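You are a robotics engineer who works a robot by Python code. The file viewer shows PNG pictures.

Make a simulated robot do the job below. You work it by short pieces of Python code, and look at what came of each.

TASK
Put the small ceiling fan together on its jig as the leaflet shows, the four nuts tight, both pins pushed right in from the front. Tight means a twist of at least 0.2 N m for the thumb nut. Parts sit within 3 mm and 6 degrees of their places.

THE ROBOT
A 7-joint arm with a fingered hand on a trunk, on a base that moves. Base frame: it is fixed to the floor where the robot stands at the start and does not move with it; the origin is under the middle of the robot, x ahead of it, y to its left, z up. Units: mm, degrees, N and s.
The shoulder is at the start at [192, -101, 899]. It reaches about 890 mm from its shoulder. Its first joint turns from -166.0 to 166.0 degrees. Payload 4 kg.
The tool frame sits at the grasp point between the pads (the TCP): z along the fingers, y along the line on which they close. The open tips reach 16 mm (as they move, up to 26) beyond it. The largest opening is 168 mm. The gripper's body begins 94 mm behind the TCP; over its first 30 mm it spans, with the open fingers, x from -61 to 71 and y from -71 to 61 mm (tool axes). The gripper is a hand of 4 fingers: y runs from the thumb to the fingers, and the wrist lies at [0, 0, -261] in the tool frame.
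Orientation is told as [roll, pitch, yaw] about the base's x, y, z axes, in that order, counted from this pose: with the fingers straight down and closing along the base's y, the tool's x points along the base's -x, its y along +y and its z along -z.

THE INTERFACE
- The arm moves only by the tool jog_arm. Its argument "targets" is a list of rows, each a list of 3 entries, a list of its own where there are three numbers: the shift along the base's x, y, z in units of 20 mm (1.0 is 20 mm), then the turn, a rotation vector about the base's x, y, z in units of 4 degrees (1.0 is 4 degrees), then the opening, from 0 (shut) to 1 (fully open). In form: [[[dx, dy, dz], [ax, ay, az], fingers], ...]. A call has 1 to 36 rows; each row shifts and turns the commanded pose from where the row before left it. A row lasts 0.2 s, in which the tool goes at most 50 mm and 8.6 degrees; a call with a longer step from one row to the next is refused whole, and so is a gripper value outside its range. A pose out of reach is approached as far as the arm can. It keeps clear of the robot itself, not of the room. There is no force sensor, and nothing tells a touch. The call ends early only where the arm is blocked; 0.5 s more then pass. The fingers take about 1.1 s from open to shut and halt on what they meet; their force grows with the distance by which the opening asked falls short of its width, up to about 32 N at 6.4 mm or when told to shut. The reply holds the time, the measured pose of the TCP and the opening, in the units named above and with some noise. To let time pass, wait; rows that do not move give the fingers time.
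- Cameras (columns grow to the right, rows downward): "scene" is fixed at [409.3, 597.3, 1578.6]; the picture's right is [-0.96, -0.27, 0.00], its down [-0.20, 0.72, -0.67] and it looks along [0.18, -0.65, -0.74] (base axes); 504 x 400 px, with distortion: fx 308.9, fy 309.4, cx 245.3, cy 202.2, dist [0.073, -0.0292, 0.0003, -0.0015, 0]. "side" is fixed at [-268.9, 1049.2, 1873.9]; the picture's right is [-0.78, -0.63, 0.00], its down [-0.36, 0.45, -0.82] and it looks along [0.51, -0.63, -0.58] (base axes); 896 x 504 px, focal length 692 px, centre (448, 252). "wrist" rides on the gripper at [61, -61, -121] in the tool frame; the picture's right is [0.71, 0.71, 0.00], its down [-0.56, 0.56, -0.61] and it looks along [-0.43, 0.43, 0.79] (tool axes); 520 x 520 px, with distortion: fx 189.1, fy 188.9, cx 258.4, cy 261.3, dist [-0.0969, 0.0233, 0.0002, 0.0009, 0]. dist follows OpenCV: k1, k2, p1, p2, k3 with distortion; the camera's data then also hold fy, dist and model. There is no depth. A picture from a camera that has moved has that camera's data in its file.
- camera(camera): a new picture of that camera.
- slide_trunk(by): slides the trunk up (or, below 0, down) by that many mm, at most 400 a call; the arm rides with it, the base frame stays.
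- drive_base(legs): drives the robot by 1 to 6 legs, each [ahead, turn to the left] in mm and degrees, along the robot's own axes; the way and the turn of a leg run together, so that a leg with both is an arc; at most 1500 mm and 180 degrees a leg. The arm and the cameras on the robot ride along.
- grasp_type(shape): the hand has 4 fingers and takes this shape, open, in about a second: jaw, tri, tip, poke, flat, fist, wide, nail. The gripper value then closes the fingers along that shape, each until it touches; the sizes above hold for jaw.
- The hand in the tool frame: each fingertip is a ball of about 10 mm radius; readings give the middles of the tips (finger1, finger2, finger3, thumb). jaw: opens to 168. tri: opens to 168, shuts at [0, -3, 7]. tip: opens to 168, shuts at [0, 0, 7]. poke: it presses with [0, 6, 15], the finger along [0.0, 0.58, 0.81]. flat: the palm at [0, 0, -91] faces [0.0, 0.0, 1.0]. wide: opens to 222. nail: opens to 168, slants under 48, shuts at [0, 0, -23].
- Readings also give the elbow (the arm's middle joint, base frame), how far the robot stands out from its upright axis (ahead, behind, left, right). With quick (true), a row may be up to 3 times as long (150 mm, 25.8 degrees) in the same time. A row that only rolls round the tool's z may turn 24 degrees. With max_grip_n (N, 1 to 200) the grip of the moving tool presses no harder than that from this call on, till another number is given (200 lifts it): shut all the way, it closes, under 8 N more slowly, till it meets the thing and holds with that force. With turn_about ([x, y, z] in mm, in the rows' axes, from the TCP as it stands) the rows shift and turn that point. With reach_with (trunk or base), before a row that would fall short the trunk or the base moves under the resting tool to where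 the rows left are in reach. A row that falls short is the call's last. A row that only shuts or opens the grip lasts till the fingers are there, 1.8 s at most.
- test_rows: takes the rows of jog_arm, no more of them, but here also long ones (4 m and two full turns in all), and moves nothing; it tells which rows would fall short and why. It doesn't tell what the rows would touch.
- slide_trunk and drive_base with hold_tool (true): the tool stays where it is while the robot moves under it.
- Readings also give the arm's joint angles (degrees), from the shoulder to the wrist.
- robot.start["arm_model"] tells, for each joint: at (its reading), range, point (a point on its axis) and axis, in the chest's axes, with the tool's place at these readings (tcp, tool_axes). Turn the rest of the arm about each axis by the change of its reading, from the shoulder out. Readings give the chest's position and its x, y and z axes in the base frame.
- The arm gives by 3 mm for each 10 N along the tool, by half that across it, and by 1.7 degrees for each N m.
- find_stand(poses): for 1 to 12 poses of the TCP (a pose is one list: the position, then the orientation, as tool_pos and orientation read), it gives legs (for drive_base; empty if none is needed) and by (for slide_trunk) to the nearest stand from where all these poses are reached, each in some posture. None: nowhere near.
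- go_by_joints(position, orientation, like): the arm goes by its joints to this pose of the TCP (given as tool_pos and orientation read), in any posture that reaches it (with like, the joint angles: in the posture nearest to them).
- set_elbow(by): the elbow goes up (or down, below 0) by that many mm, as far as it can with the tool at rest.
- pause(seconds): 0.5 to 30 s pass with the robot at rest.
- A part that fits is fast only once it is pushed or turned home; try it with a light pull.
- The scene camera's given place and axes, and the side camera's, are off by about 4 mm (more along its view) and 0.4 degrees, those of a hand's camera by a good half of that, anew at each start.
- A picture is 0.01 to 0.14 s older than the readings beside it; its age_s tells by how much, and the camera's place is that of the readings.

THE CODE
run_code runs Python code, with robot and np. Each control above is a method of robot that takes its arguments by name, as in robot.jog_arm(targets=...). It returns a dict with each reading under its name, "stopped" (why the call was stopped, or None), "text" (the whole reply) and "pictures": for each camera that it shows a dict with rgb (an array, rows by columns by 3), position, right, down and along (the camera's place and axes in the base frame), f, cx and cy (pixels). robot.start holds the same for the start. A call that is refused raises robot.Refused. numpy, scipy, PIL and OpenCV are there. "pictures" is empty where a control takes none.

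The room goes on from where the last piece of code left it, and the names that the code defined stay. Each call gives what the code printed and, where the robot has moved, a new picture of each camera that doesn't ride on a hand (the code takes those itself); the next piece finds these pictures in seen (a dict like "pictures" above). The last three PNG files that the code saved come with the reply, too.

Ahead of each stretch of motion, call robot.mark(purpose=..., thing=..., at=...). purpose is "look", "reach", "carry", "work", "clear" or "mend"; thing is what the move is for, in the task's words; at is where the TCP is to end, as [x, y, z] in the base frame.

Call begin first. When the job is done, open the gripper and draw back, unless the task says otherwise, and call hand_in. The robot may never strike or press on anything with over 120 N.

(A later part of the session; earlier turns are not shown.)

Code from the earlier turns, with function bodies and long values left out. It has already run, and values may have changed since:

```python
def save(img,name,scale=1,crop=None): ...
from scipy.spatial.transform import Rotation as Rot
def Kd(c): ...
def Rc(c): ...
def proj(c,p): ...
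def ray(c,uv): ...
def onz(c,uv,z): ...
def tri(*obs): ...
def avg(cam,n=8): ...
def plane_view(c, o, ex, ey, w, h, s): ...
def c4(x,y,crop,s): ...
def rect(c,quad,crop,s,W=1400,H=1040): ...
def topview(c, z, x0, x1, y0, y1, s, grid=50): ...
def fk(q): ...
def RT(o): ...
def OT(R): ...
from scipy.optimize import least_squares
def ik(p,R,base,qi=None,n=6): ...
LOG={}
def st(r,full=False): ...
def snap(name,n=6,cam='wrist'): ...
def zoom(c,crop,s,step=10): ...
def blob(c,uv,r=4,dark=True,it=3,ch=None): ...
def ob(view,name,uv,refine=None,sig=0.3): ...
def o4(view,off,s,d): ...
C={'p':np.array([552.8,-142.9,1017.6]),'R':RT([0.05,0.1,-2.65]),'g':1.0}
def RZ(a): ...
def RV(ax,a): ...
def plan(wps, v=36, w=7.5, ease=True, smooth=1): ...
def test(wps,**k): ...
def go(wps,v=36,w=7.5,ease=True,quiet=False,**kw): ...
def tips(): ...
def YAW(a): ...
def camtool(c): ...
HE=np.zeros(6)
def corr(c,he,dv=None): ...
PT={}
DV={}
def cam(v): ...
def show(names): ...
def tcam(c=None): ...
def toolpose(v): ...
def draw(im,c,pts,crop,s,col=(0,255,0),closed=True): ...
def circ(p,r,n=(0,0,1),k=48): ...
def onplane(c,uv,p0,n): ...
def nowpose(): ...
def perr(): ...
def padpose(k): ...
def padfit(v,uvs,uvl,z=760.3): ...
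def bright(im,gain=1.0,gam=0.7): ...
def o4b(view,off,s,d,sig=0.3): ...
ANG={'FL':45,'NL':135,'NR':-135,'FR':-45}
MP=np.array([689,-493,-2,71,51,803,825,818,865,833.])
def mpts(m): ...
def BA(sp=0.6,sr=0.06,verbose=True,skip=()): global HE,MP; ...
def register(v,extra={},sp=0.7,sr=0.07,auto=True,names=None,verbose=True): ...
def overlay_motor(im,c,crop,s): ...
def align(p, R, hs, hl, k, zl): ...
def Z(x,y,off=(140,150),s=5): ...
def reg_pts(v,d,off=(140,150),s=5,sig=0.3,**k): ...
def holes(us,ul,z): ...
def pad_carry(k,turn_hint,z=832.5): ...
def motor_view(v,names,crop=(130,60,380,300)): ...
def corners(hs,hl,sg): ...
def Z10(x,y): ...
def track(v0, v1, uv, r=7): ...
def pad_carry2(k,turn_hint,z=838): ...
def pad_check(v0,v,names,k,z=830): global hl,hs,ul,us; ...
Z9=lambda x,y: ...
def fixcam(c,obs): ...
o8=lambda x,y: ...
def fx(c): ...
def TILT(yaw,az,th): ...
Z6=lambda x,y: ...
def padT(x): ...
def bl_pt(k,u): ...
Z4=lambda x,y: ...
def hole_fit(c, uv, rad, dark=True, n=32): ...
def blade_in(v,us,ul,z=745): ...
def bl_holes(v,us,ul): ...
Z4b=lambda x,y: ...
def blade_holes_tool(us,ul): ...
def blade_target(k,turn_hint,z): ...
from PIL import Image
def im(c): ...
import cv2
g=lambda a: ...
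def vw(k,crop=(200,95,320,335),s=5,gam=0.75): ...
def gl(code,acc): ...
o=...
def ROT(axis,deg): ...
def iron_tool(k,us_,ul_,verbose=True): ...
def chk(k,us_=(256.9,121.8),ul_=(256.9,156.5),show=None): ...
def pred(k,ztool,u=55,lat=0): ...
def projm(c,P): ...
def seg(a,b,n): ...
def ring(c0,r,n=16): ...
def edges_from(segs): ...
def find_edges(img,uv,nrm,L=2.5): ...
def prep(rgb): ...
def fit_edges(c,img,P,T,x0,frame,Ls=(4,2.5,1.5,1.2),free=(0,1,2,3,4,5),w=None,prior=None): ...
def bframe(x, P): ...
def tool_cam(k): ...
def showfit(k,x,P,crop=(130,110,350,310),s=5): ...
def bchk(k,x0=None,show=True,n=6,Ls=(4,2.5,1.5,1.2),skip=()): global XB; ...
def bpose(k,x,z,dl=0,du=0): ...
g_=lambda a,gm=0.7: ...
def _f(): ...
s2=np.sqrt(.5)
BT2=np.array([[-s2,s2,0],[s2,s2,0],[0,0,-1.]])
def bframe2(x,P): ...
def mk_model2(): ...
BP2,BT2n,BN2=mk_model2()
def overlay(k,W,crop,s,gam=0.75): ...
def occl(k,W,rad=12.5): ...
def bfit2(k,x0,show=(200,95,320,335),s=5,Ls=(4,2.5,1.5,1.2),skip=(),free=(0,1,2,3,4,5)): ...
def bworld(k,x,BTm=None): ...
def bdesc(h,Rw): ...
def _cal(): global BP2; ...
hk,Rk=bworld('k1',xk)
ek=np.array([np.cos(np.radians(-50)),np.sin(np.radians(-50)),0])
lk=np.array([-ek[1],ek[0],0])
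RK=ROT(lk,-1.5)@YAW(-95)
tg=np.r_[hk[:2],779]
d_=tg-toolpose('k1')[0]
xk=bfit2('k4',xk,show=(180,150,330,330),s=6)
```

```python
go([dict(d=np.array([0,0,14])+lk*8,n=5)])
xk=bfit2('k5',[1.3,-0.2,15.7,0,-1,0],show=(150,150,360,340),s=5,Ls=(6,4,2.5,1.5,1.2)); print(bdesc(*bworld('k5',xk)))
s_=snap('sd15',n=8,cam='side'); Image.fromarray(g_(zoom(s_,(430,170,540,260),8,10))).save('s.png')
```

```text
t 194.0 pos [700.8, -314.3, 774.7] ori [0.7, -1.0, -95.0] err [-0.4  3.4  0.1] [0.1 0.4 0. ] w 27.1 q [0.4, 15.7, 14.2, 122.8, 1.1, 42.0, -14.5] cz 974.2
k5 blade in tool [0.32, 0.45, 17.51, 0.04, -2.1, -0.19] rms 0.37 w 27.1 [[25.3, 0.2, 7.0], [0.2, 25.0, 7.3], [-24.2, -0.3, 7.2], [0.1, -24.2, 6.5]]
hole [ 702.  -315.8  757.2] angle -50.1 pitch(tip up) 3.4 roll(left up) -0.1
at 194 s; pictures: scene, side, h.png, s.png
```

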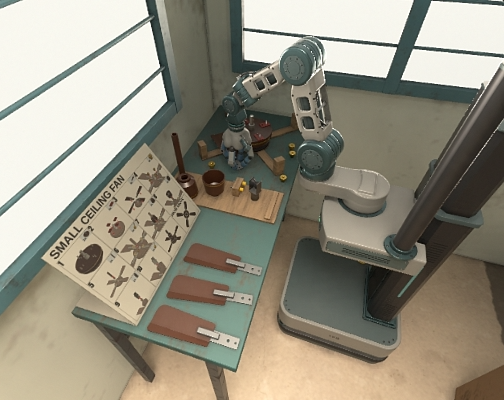

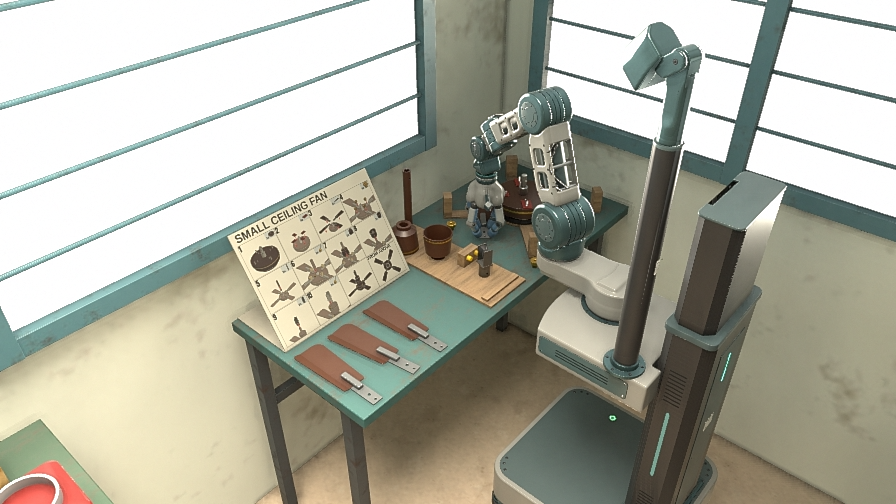

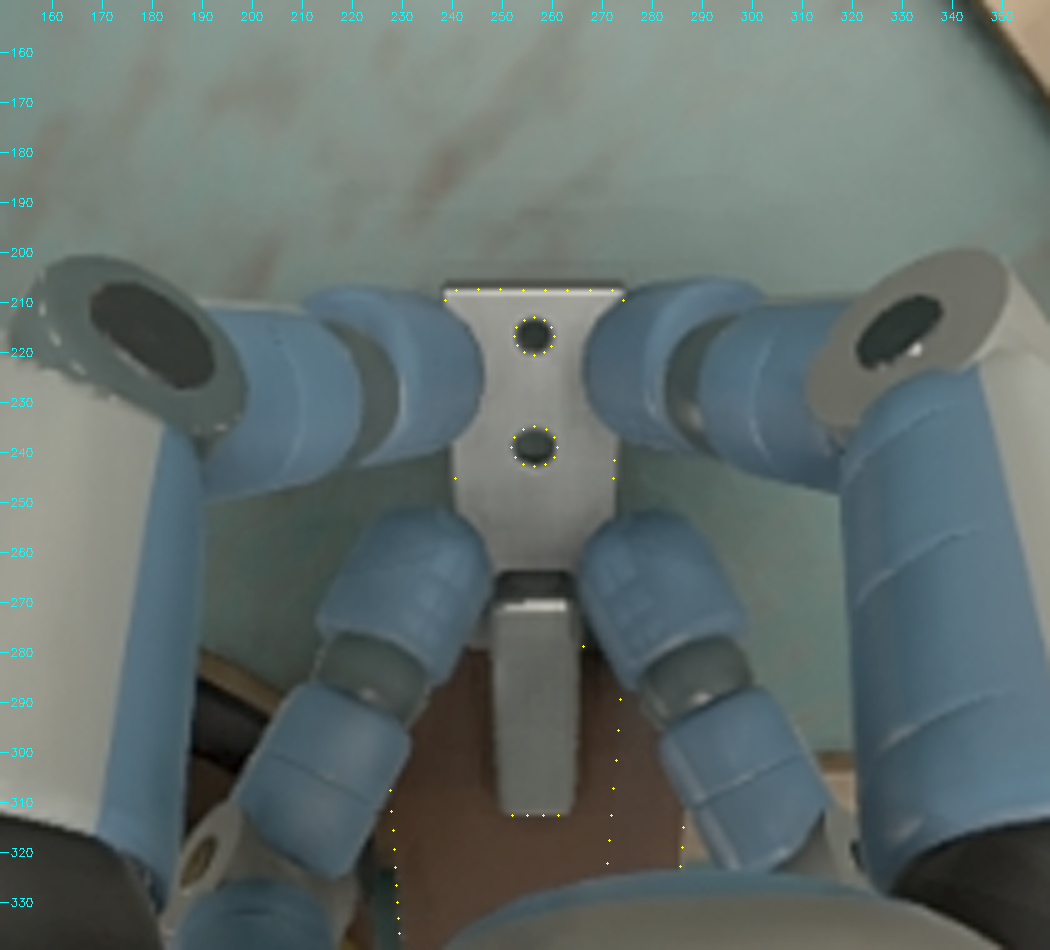

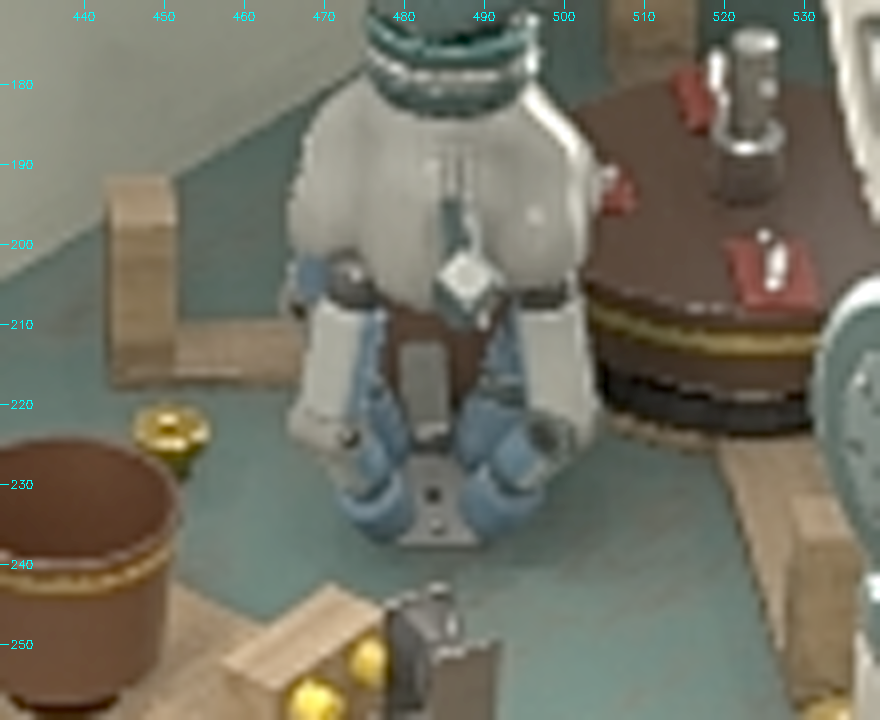

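```python
XB2=np.array([1.6,-0.8,14.5,0.0,-1.6,-0.2])
def bpose2(k,x,z,tipup=0.4):
    a=np.radians(ANG[k]+MP[2]); e=np.array([np.cos(a),np.sin(a),0]); l=np.array([-e[1],e[0],0])
    Rw=ROT(l,-tipup)@np.c_[e,l,[0,0,1]]; Rt=Rw@(BT2@Rot.from_rotvec(np.radians(x[3:6])).as_matrix()).T
    return np.r_[PT['s'+k][:2],z]-Rt@x[:3],Rt
pT,RTt=bpose2('FR',XB2,836); print(pT,OT(RTt))
pc=pT-np.array([0,3.5,0])
robot.mark(purpose='carry',thing='blade',at=[float(pT[0]),float(pT[1]),829])
WP=[dict(d=lk*6+[0,0,75]),dict(p=[715,-345,900],R=RTt),dict(p=[pc[0]+2,pc[1]+6,899]),dict(p=pc,v=22)]
go(WP,v=30)
xk=bfit2('k6',XB2,show=(150,150,360,340),s=5,skip=('small','large')); print(bdesc(*bworld('k6',xk)))
Image.fromarray(vw('k6',(0,0,520,400),2)).save('w.png')
```

```text
[ 741.2 -548.   850.5] [ -0.8   0.8 -91.6]
t 197.5 pos [744.4, -548.8, 848.3] ori [-1.1, 0.9, -91.7] err [ 3.2  2.7 -2.2] [ 0.1  0.3 -0.1] w 27.3 q [21.3, 14.3, 36.1, 72.3, -0.2, 73.0, -36.5] cz 974.5
k6 blade in tool [-0.05, 0.69, 18.39, 0.87, -2.44, 0.14] rms 0.46 w 27.3 [[25.3, 0.2, 7.0], [0.2, 25.0, 7.3], [-24.2, -0.3, 7.2], [0.1, -24.2, 6.5]]
hole [ 742.7 -550.1  830.7] angle -46.4 pitch(tip up) 1.2 roll(left up) 0.7
at 197 s; pictures: scene, side, h.png, w.png
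```

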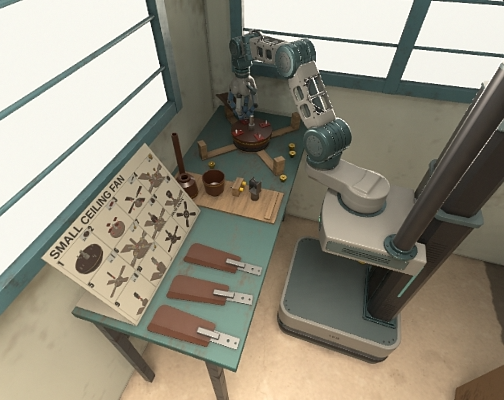

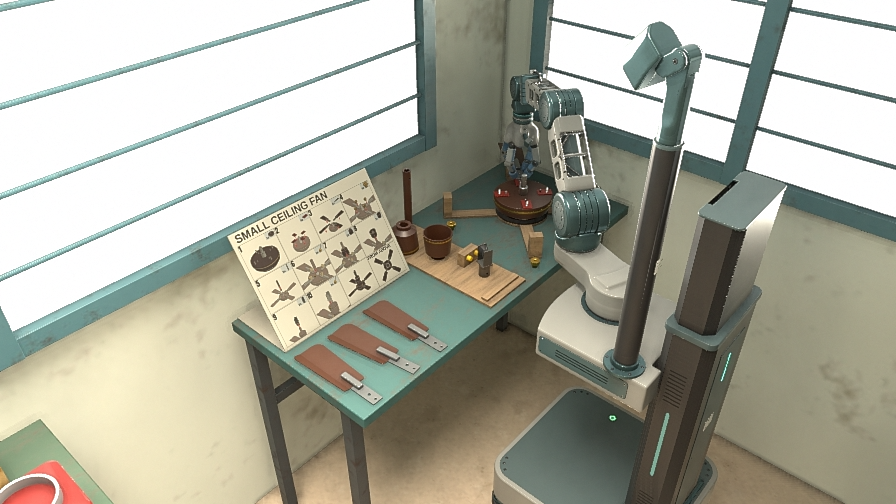

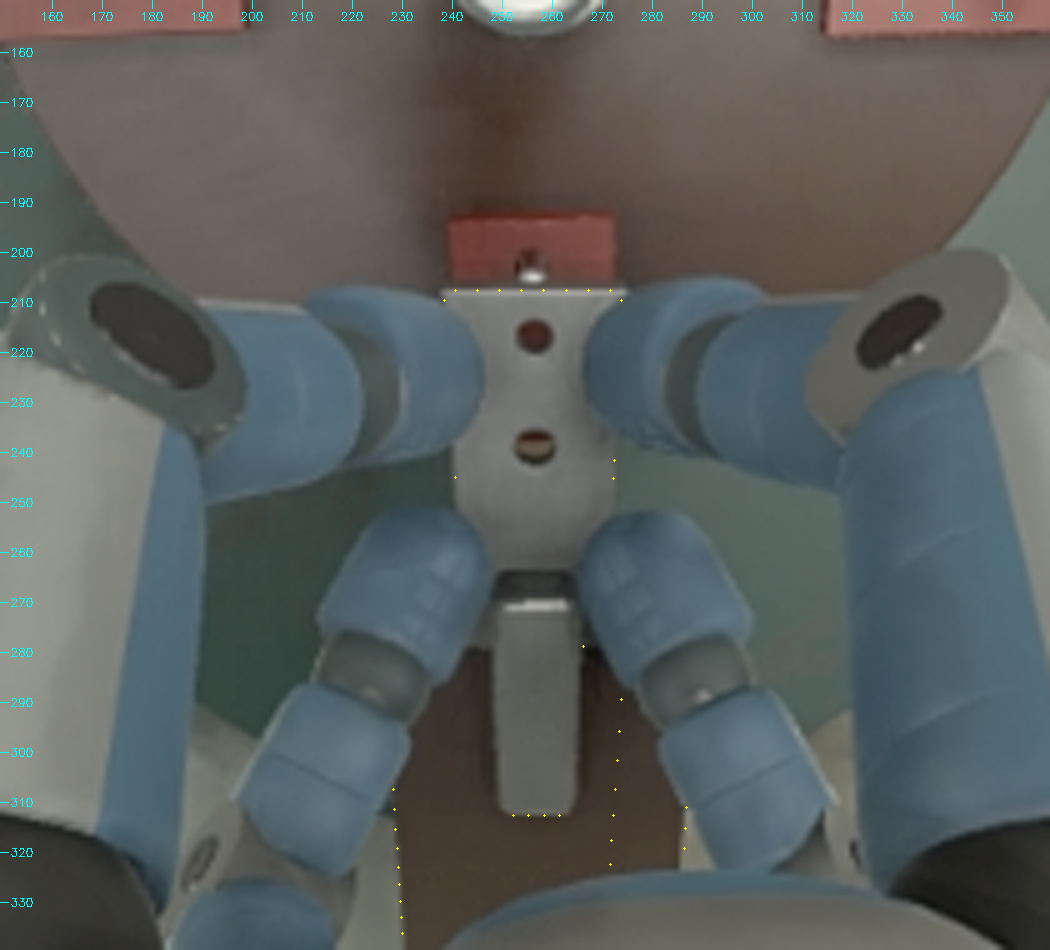

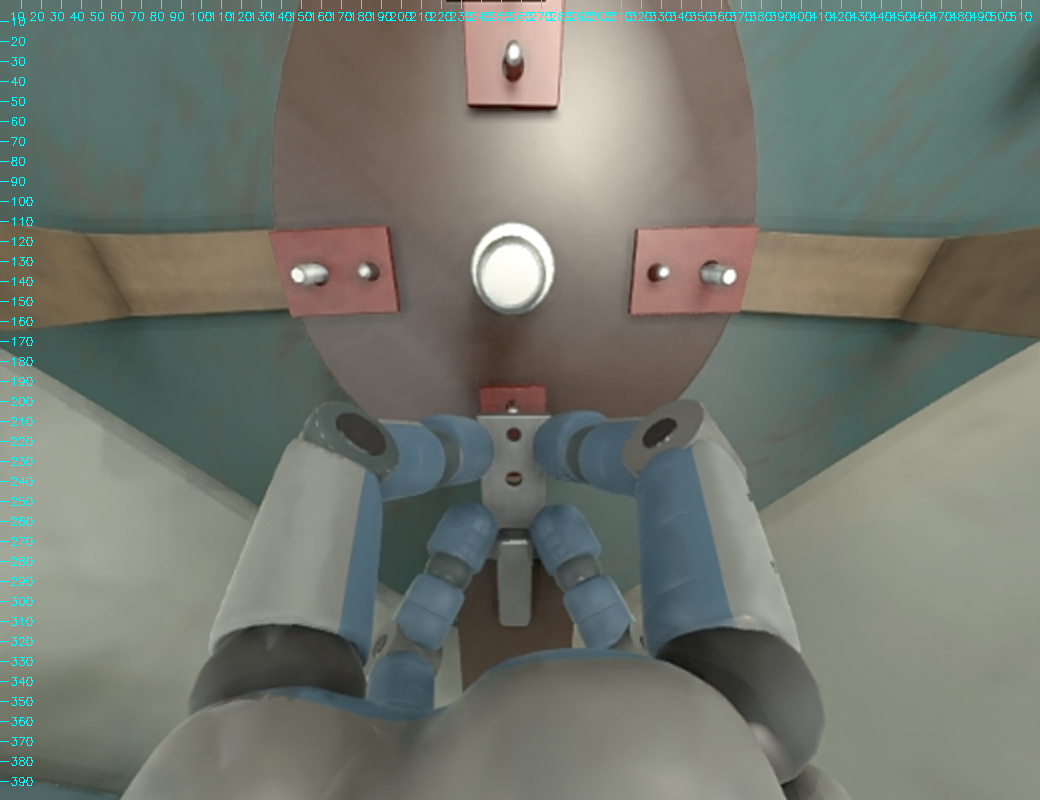

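```python
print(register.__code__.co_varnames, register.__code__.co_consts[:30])
o=register('k6'); print(o, DV['k6'])
def motor_ov(k,crop,s,names=None):
    a=vw(k,crop,s).copy(); c=cam(k)
    for n in PT:
        if n[0] in 'sg' and n[-2:] in ANG or n in('spin','col'):
            q=projm(c,PT[n])[0]; cv2.circle(a,(int(round((q[0]+.5-crop[0])*s)),int(round((q[1]+.5-crop[1])*s))),2,(0,255,0),-1)
    return a
Image.fromarray(motor_ov('k6',(130,10,390,250),5)).save('h.png')
Image.fromarray(vw('k6',(225,185,290,250),14)).save('w.png')
```

```text
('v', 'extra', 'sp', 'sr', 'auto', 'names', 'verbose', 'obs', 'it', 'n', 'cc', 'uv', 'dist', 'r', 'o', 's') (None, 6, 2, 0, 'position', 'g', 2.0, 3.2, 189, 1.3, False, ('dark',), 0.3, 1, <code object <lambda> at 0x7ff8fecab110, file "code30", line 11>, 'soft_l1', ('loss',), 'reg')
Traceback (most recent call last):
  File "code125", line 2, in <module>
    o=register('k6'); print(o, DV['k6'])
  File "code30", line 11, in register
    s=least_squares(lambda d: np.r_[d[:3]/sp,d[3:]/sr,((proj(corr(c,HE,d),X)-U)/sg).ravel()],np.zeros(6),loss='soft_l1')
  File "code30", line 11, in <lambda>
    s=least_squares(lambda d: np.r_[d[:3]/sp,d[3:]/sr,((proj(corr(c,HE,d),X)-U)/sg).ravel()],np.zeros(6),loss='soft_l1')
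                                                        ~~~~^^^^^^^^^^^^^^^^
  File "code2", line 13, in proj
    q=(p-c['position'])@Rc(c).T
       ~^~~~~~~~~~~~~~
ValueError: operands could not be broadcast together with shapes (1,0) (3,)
at 197 s; pictures: none, as the robot has not moved
```

```python
def motor_ov(k,crop,s):
    a=vw(k,crop,s).copy(); c=cam(k)
    for n in ['s'+x for x in ANG]+['g'+x for x in ANG]+['spin','col']:
        q=projm(c,PT[n])[0]; cv2.circle(a,(int(round((q[0]+.5-crop[0])*s)),int(round((q[1]+.5-crop[1])*s))),2,(0,255,0),-1)
    return a
o=register('k6',names=['sNR','gNR','sFL','gFL','gNL','spin']); print(o, np.round(DV['k6'],2))
Image.fromarray(motor_ov('k6',(130,10,390,250),5)).save('h.png')
Image.fromarray(motor_ov('k6',(225,185,290,250),14)).save('w.png')
```

```text
reg [0.67, 0.05, 0.19, 0.11, -0.01, -0.02] {'sNR': [-0.0, 0.0], 'gNR': [0.5, -0.2], 'sFL': [-0.0, -0.1], 'gFL': [-0.0, 0.0], 'gNL': [0.5, -0.2], 'spin': [-2.7, 8.9]}
(array([ 743. , -550. ,  849.2]), array([[ 0.,  1., -0.],
       [ 1., -0.,  0.],
       [ 0., -0., -1.]])) [ 0.7  0.1  0.2  0.1 -0.  -0. ]
at 197 s; pictures: h.png, w.png
```

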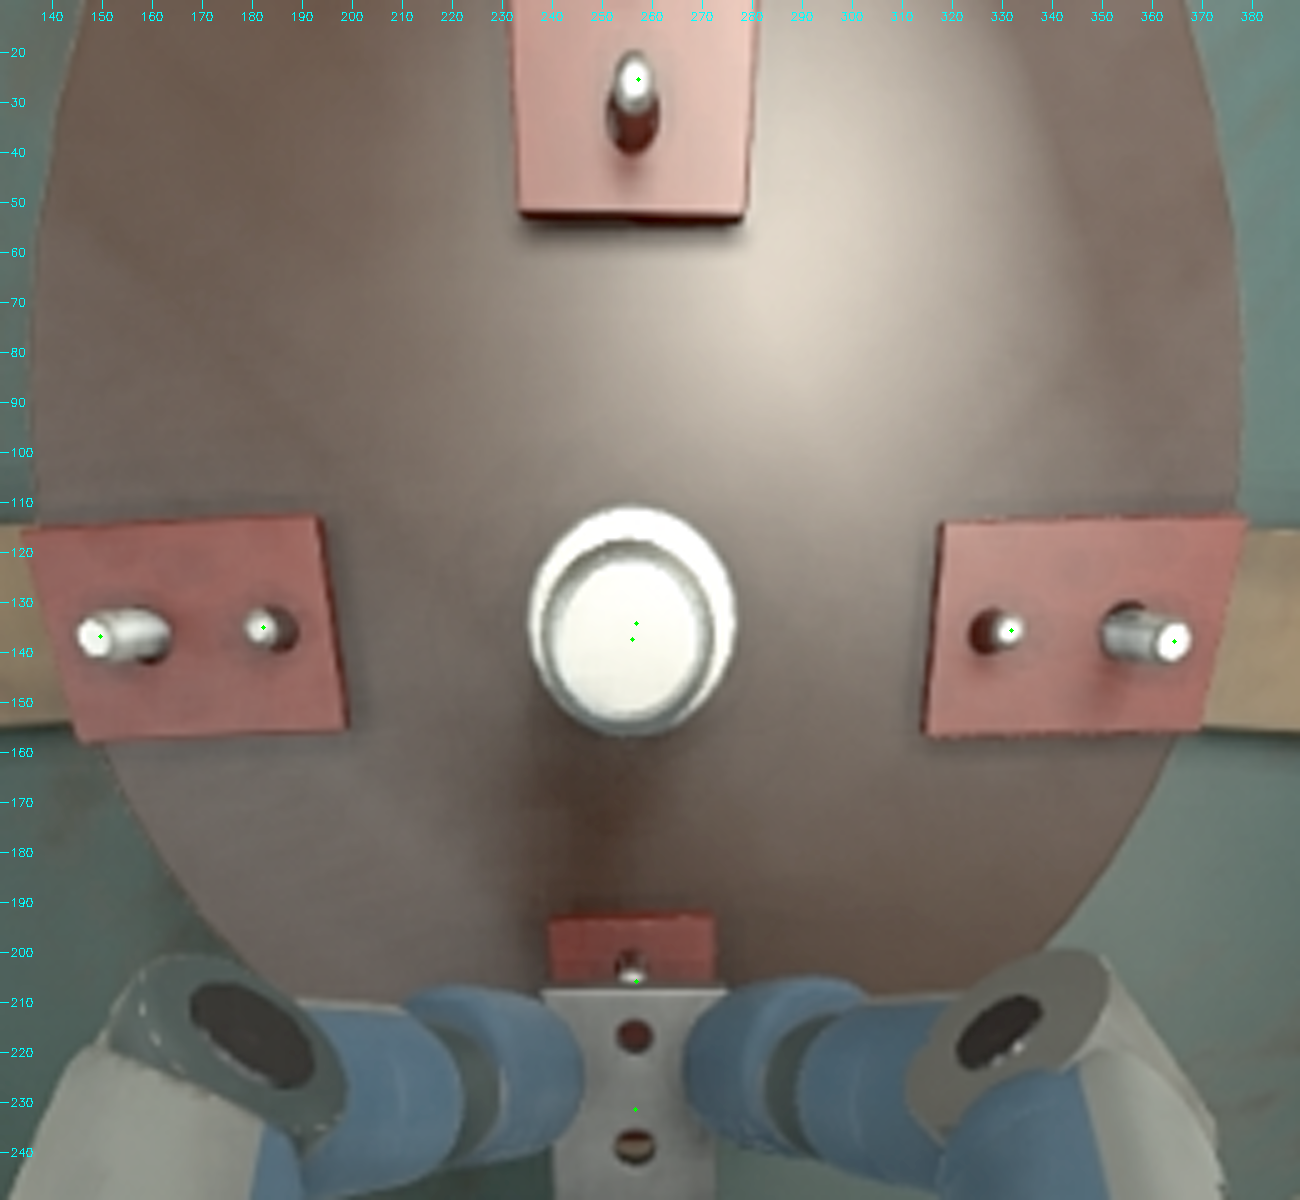

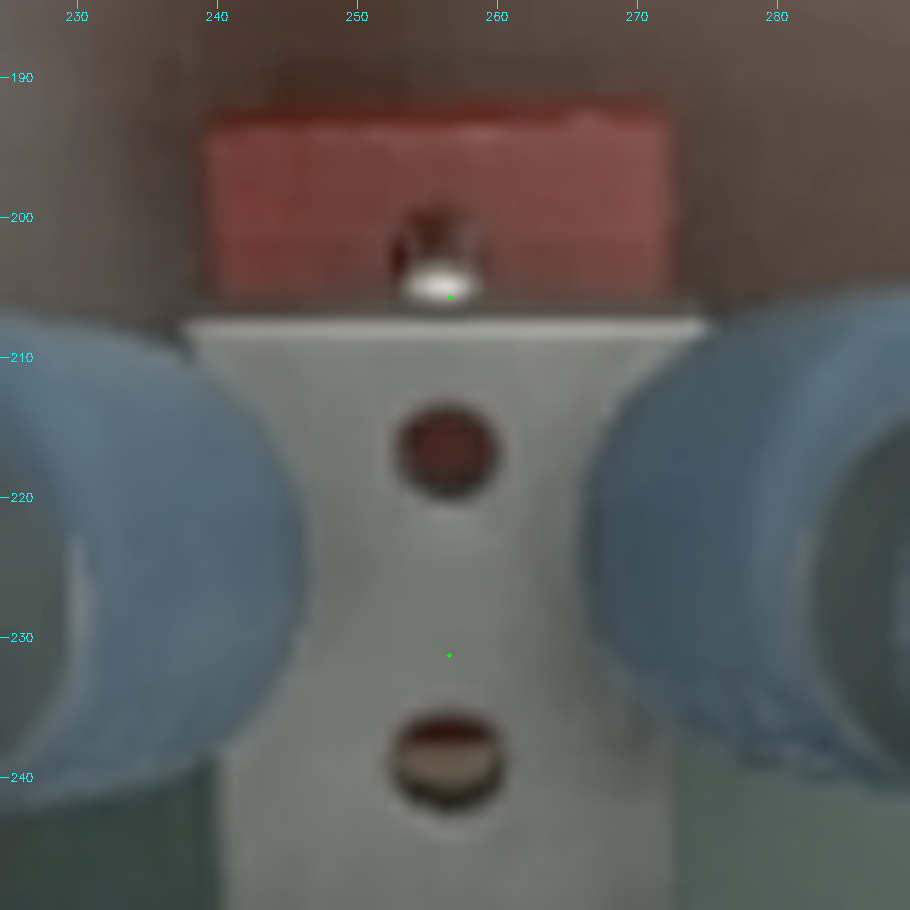

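```python
def mreg(k,names,extra={},sp=1.0,sr=0.1):
    """register view k on the motor's stud/peg tops (blobs) and optional hand-picked points"""
    DV[k]=np.zeros(6)
    for it in range(2):
        c=cam(k); X=[];U=[]
        for n in names:
            uv=projm(c,PT[n])[0]; dist=np.linalg.norm(PT[n]-c['position'])
            U.append(np.array(blob(c,uv,r=max(2.5,(2.0 if n[0]=='g' else 3.2)*189/dist*1.3),dark=False)).ravel()[:2]); X.append(PT[n])
        for n,uv in extra.items(): U.append(np.array(uv,float)); X.append(PT[n])
        X=np.array(X);U=np.array(U)
        o=least_squares(lambda d:np.r_[d[:3]/sp,d[3:]/sr,((projm(corr(LOG[k],HE,d),X)-U)/0.3).ravel()],np.zeros(6),loss='soft_l1'); DV[k]=o.x
    print('reg',k,[round(float(a),2) for a in o.x],{n:[round(float(a),1) for a in r] for n,r in zip(list(names)+list(extra),U-projm(cam(k),X))})
def ring_centre(k,P0,rad,L=2.0):
    c=cam(k); P,T=ring(P0,rad,40); img=prep(c['rgb'])
    x,r,sg,nr=fit_edges(c,img,P-P0,T,np.r_[P0[:2],1.0],lambda x,Q:Q*x[2]+np.r_[x[:2],P0[2]],Ls=(L+1,L,1.2),free=(0,1,2))
    return projm(c,np.r_[x[:2],P0[2]])[0],x[2]*rad
def offs(k,st_,us_,ul_,zt_,pitch=-1.6):
    p_,R_=toolpose(k); T=tcam()
    a=p_+R_@onz(T,us_,zt_-20*np.sin(np.radians(pitch))); b=p_+R_@onz(T,ul_,zt_)
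    an=np.radians(ANG[st_]+MP[2]); e=np.array([np.cos(an),np.sin(an),0]); l=np.array([-e[1],e[0],0])
    ds,dl=PT['g'+st_]-a,PT['s'+st_]-b
    print('need  peg: du %.2f dl %.2f | stud: du %.2f dl %.2f | iron top z %.1f %.1f'%(ds@e,ds@l,dl@e,dl@l,a[2],b[2]),'spacing %.2f'%np.linalg.norm(a-b))
    sh=(ds+dl)/2; sh[2]=0
    return sh,b[2],e,l
sp_,r_=ring_centre('k6',PT['spin'],8); co_,r2_=ring_centre('k6',PT['col'],13); print(sp_,r_,co_,r2_)
mreg('k6',['sNR','gNR','sFL','gFL','gNL'],extra={'spin':sp_,'col':co_,'gFR':(255.9,205.4)})
US,UL=np.array([256.4,216.8]),np.array([256.5,238.9])
sh,zi,eF,lF=offs('k6','FR',US,UL,14.5); print(sh,toolpose('k6')[0])
print(bfit2('k6',XB2,show=None,skip=('small','large'),free=(0,1,3,4,5)))
```

```text
[255.5 136.2] 7.369945874058383 [256.9 133.6] 12.221173049024472
reg k6 [0.92, 0.07, 0.11, 0.12, 0.03, -0.02] {'sNR': [-0.0, 0.1], 'gNR': [-0.2, 0.3], 'sFL': [0.2, 0.2], 'gFL': [0.1, 0.1], 'gNL': [-0.3, 0.3], 'spin': [0.1, -0.9], 'col': [0.5, -0.5], 'gFR': [-0.6, -0.3]}
need  peg: du -3.16 dl -0.08 | stud: du -2.74 dl -0.16 | iron top z 834.5 834.6 spacing 19.61
[-2.1  2.1  0. ] [ 743.1 -550.   849.1]
k6 blade in tool [1.32, -0.66, 14.5, 0.7, -0.53, 0.15] rms 0.50 w 27.3 [[25.3, 0.2, 7.0], [0.2, 25.0, 7.3], [-24.2, -0.3, 7.2], [0.1, -24.2, 6.5]]
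[ 1.3 -0.7 14.5  0.7 -0.5  0.2]
at 197 s; pictures: none, as the robot has not moved
```

```python
go([dict(d=-3.1*eF-0.3*lF+[0,0,-3.2],n=3)])
def mlook(k,st_,names,zt_=15.3,us_=None,ul_=None,pitch=-1.3):
    snap(k,n=10); mreg(k,names)
    o=offs(k,st_,US if us_ is None else us_,UL if ul_ is None else ul_,zt_,pitch)
    Image.fromarray(motor_ov(k,(225,185,290,250),14)).save('w.png'); return o
sh,zi,_,_=mlook('k7','FR',['sNR','gNR','sFL','gFL','gNL'])
```

```text
t 198.3 pos [740.9, -546.7, 846.7] ori [-1.0, 0.8, -91.7] err [ 2.1  2.7 -0.6] [-0.   0.2 -0.1] w 27.3 q [21.0, 14.7, 35.4, 73.9, -0.1, 72.0, -36.6] cz 974.5
reg k7 [0.38, -1.23, 0.47, -0.02, 0.01, 0.02] {'sNR': [0.2, -0.2], 'gNR': [-0.2, 0.0], 'sFL': [0.1, 0.0], 'gFL': [-0.0, -0.0], 'gNL': [-0.0, 0.1]}
need  peg: du -0.32 dl 0.57 | stud: du -0.06 dl 0.52 | iron top z 831.4 831.4 spacing 19.77
at 198 s; pictures: scene, side, w.png
```

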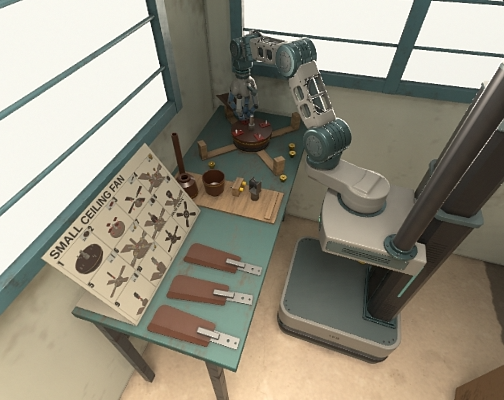

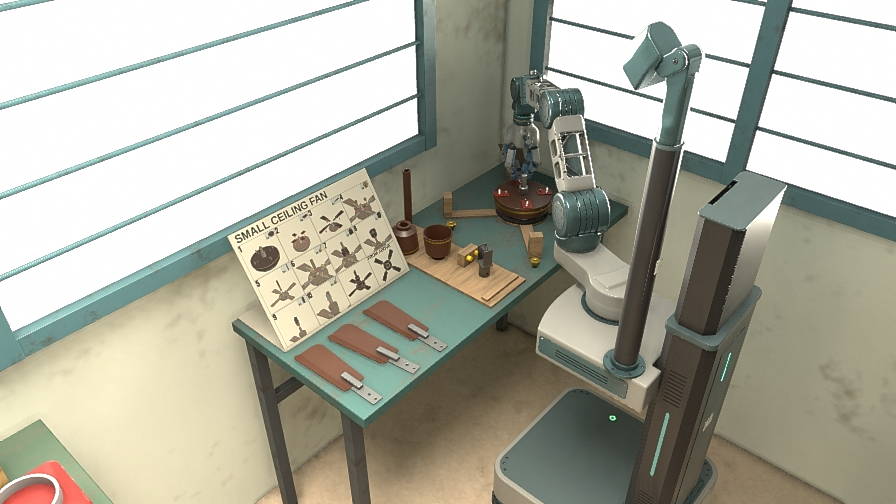

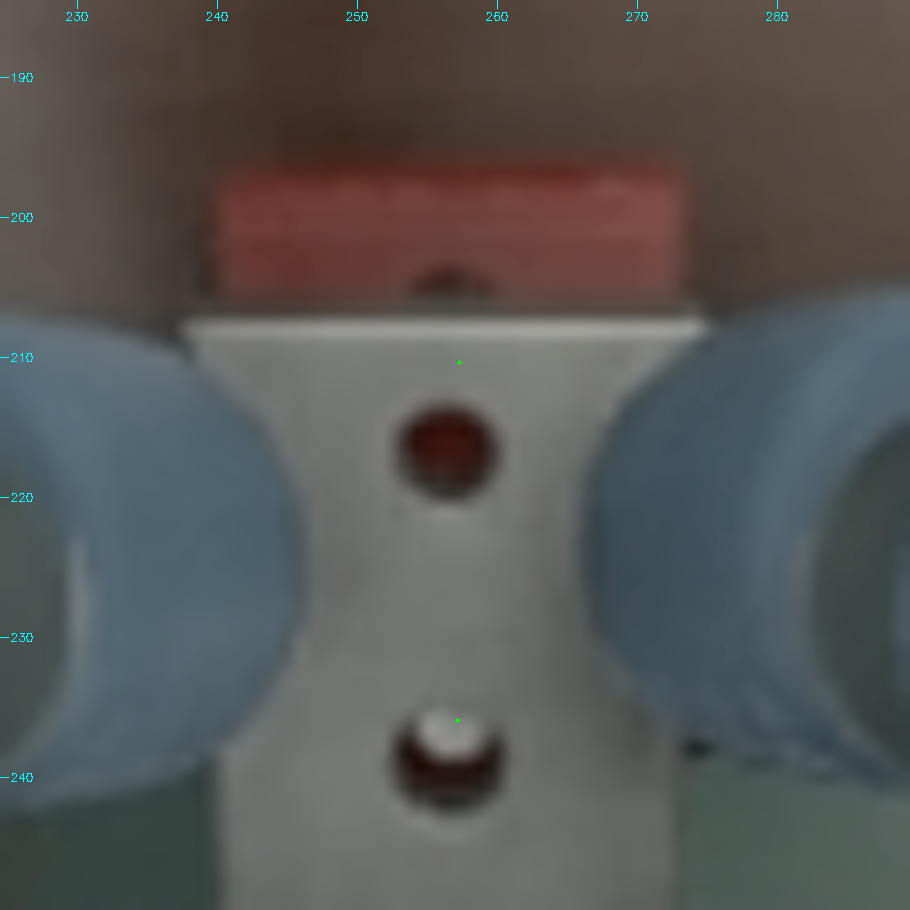

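```python
robot.mark(purpose='carry',thing='blade',at=[741,-547,830])
go([dict(d=[0,0,-8],n=4)])
sh,zi,_,_=mlook('k8','FR',['sNR','gNR','sFL','gFL','gNL'])
```

```text
t 199.8 pos [738.6, -546.1, 840.4] ori [-1.0, 0.8, -91.5] err [-0.2  3.3  1.1] [-0.   0.2  0.1] w 27.3 q [20.9, 14.8, 35.7, 74.8, -0.1, 70.9, -36.6] cz 974.5
reg k8 [-0.12, 0.84, -0.06, 0.0, 0.03, 0.03] {'sNR': [0.5, -0.6], 'gNR': [-0.4, 0.1], 'sFL': [0.2, 0.1], 'gFL': [0.0, 0.0], 'gNL': [-0.2, 0.1]}
need  peg: du 0.52 dl 0.41 | stud: du 0.77 dl 0.34 | iron top z 824.9 824.9 spacing 19.77
at 200 s; pictures: scene, side, w.png
```

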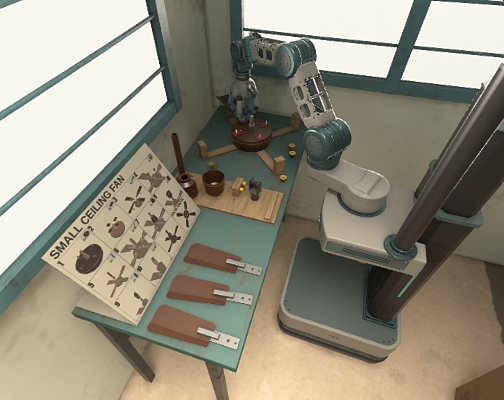

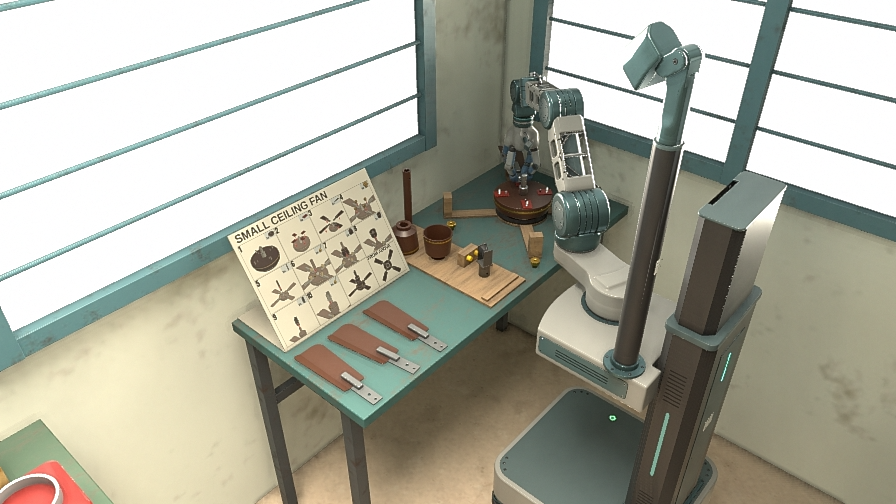

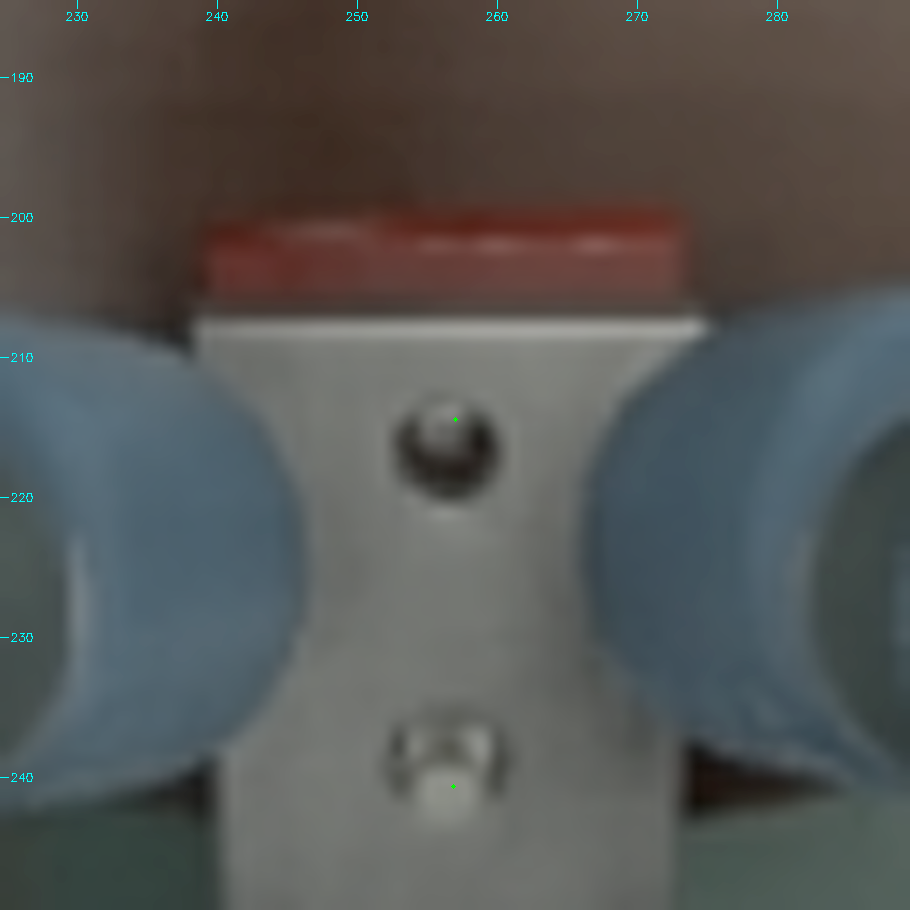

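```python
go([dict(d=0.4*eF+[0,0,-10],n=4)])
sh,zi,_,_=mlook('k9','FR',['sNR','gNR','sFL','gFL','gNL'])
xk=bfit2('k9',XB2,show=(150,150,360,340),s=5,skip=('small','large'),free=(0,1,3,4,5))
```

```text
t 201.0 pos [740.7, -546.2, 832.2] ori [-0.7, 0.6, -91.6] err [1.6 3.5 2.9] [-0.3 -0.1  0. ] w 27.3 q [20.7, 15.0, 35.8, 76.3, -0.1, 68.8, -36.6] cz 974.3
reg k9 [0.62, -0.18, -1.25, -0.01, 0.02, 0.08] {'sNR': [0.1, -0.4], 'gNR': [-0.6, -0.0], 'sFL': [0.1, 0.2], 'gFL': [0.1, -0.1], 'gNL': [-0.1, 0.1]}
need  peg: du 0.19 dl -0.05 | stud: du 0.44 dl -0.10 | iron top z 816.3 816.5 spacing 19.77
k9 blade in tool [1.49, -0.46, 14.5, -0.02, -0.58, 0.04] rms 0.55 w 27.3 [[25.3, 0.2, 7.0], [0.2, 25.0, 7.3], [-24.2, -0.3, 7.2], [0.1, -24.2, 6.5]]
at 201 s; pictures: scene, side, w.png, h.png
```

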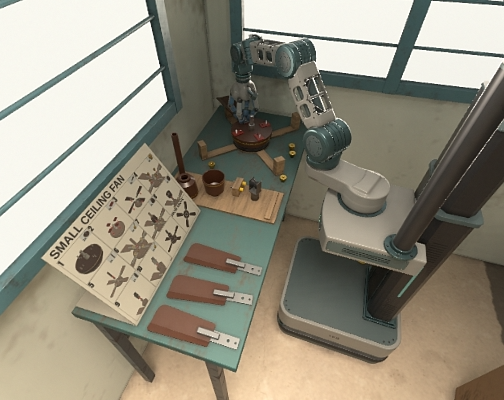

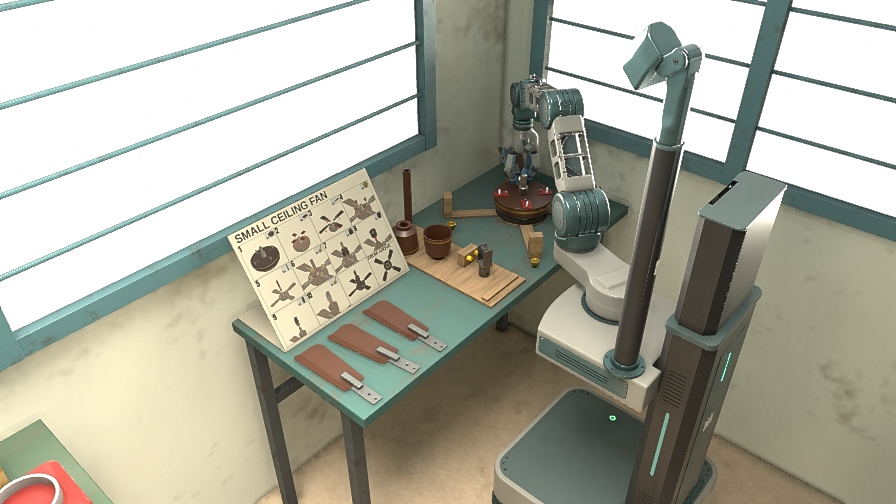

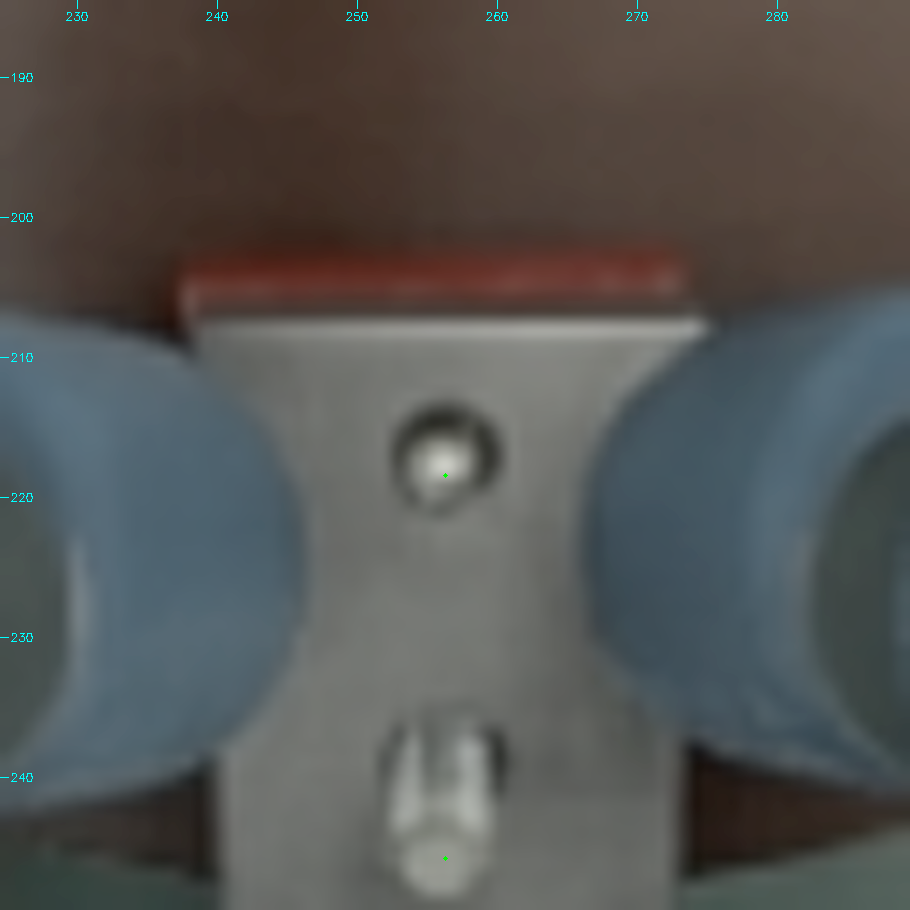

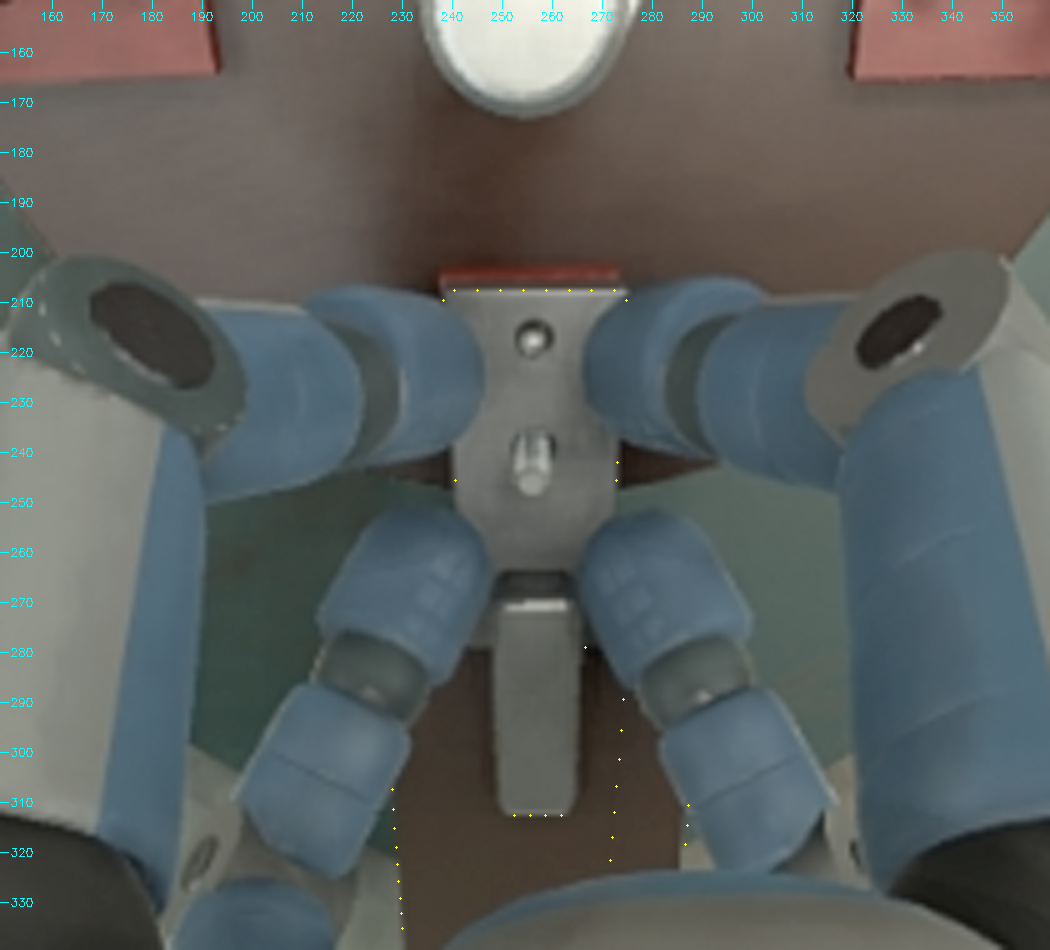

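```python
robot.mark(purpose='clear',thing='blade',at=[738,-540,895])
go([dict(g=42,n=3),dict(d=[0,0,20],n=2)],ease=False)
robot.mark(purpose='reach',thing='blade',at=[522.5,122.4,760])
go([dict(d=[0,4,45]),dict(p=[700,-420,905],R=YAW(-84)),dict(p=[560,20,885],R=YAW(-52)),dict(p=[522.5,118.5,800],R=YAW(-47)),dict(d=[0,0,-20],v=16)],v=45)
xk=bfit2('l1',[0.7,-0.7,36,0,0,0],show=(180,150,330,330),s=6,Ls=(6,4,2.5,1.5,1.2)); print(bdesc(*bworld('l1',xk)))
```

```text
t 202.9 pos [739.2, -545.0, 848.6] ori [-0.9, 0.8, -91.7] err [ 0.1  4.7 -0.7] [-0.   0.1 -0.1] w 42.3 q [20.9, 14.7, 34.6, 74.7, -0.1, 71.8, -36.6] cz 974.1
t 207.4 pos [522.6, 120.4, 779.5] ori [0.0, 0.0, -47.2] err [ 0.1  1.9 -0.5] [ 0.  -0.  -0.2] w 41.9 q [-50.2, 0.5, 3.6, 136.0, 0.0, 40.5, 4.1] cz 974.0
l1 blade in tool [1.75, 1.49, 35.23, 1.8, 0.33, 0.2] rms 0.19 w 41.9 [[31.1, -0.5, 5.7], [0.2, 31.8, 7.1], [-31.3, 0.5, 7.3], [0.3, -29.4, 7.5]]
hole [522.6 121.9 744.6] angle -1.9 pitch(tip up) -0.2 roll(left up) 1.9
at 207 s; pictures: scene, side, h.png
```

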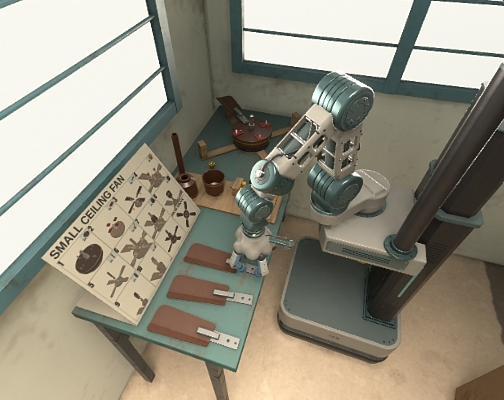

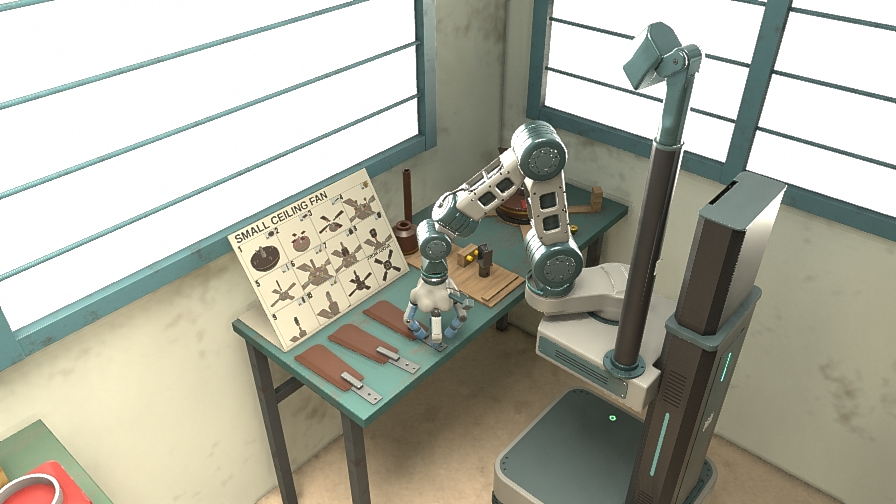

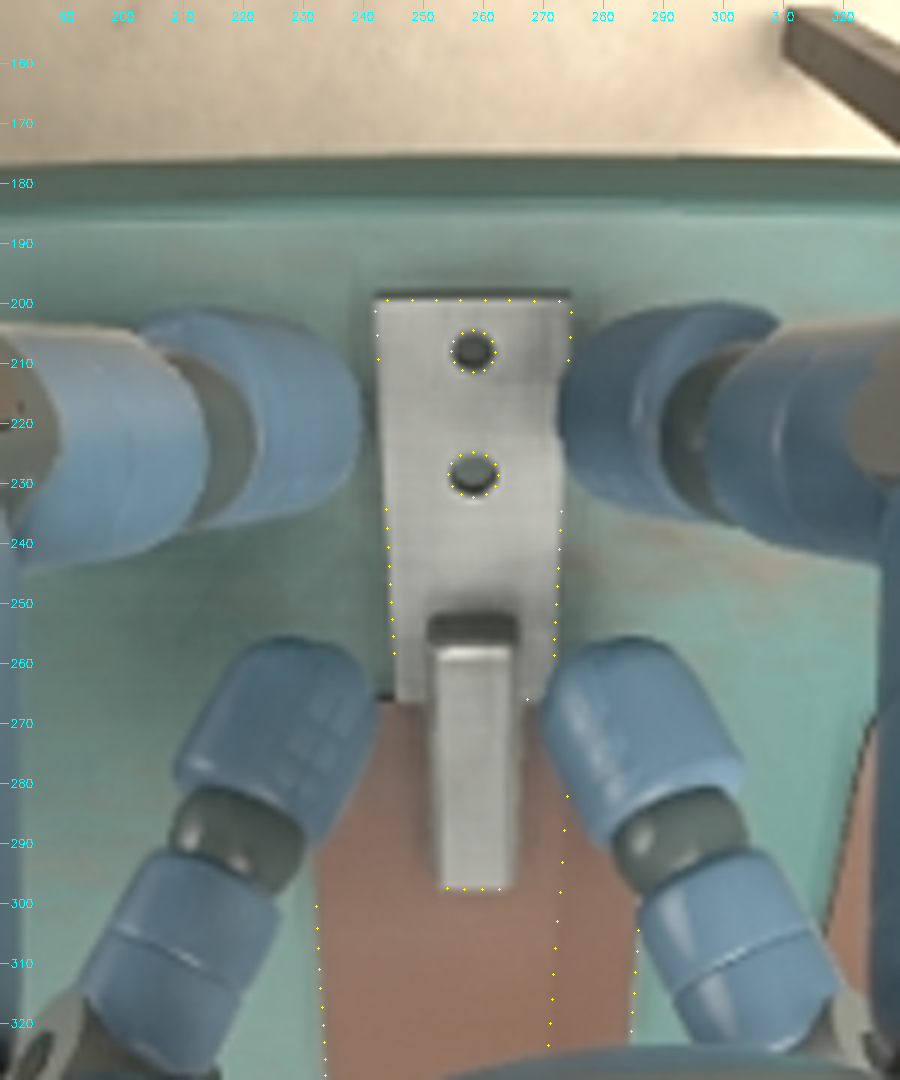

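```python
def blade_down(x,press=1.3,uc=0.5):
    """from the hover: centre on the iron and sink till the nails stand on the table"""
    want=np.array([uc*s2,-uc*s2]); d=np.r_[x[:2]-want,0]
    dd=C['R']@d; dz=x[2]-15.6+press
    go([dict(d=dd*0.9+[0,0,-dz*0.5],n=3),dict(d=[0,0,-dz*0.5],n=3)])
blade_down(xk)
xk=bfit2('l2',[0.5,-0.5,16,0,0,0],show=(180,150,330,330),s=6,Ls=(4,2.5,1.5,1.2)); print(bdesc(*bworld('l2',xk)))
```

```text
t 209.2 pos [522.9, 124.1, 759.4] ori [0.0, 0.0, -47.2] err [0.  3.6 0.3] [ 0.  -0.  -0.2] w 41.9 q [-50.2, 0.4, 7.4, 136.4, -0.1, 36.2, 4.3] cz 974.0
l2 blade in tool [1.15, -0.4, 15.7, 1.71, 0.33, 0.16] rms 0.19 w 41.9 [[31.1, -0.5, 5.7], [0.2, 31.8, 7.1], [-31.3, 0.5, 7.3], [0.3, -29.4, 7.5]]
hole [521.7 121.8 745.4] angle -2.0 pitch(tip up) -0.1 roll(left up) 1.7
at 209 s; pictures: scene, side, h.png
```

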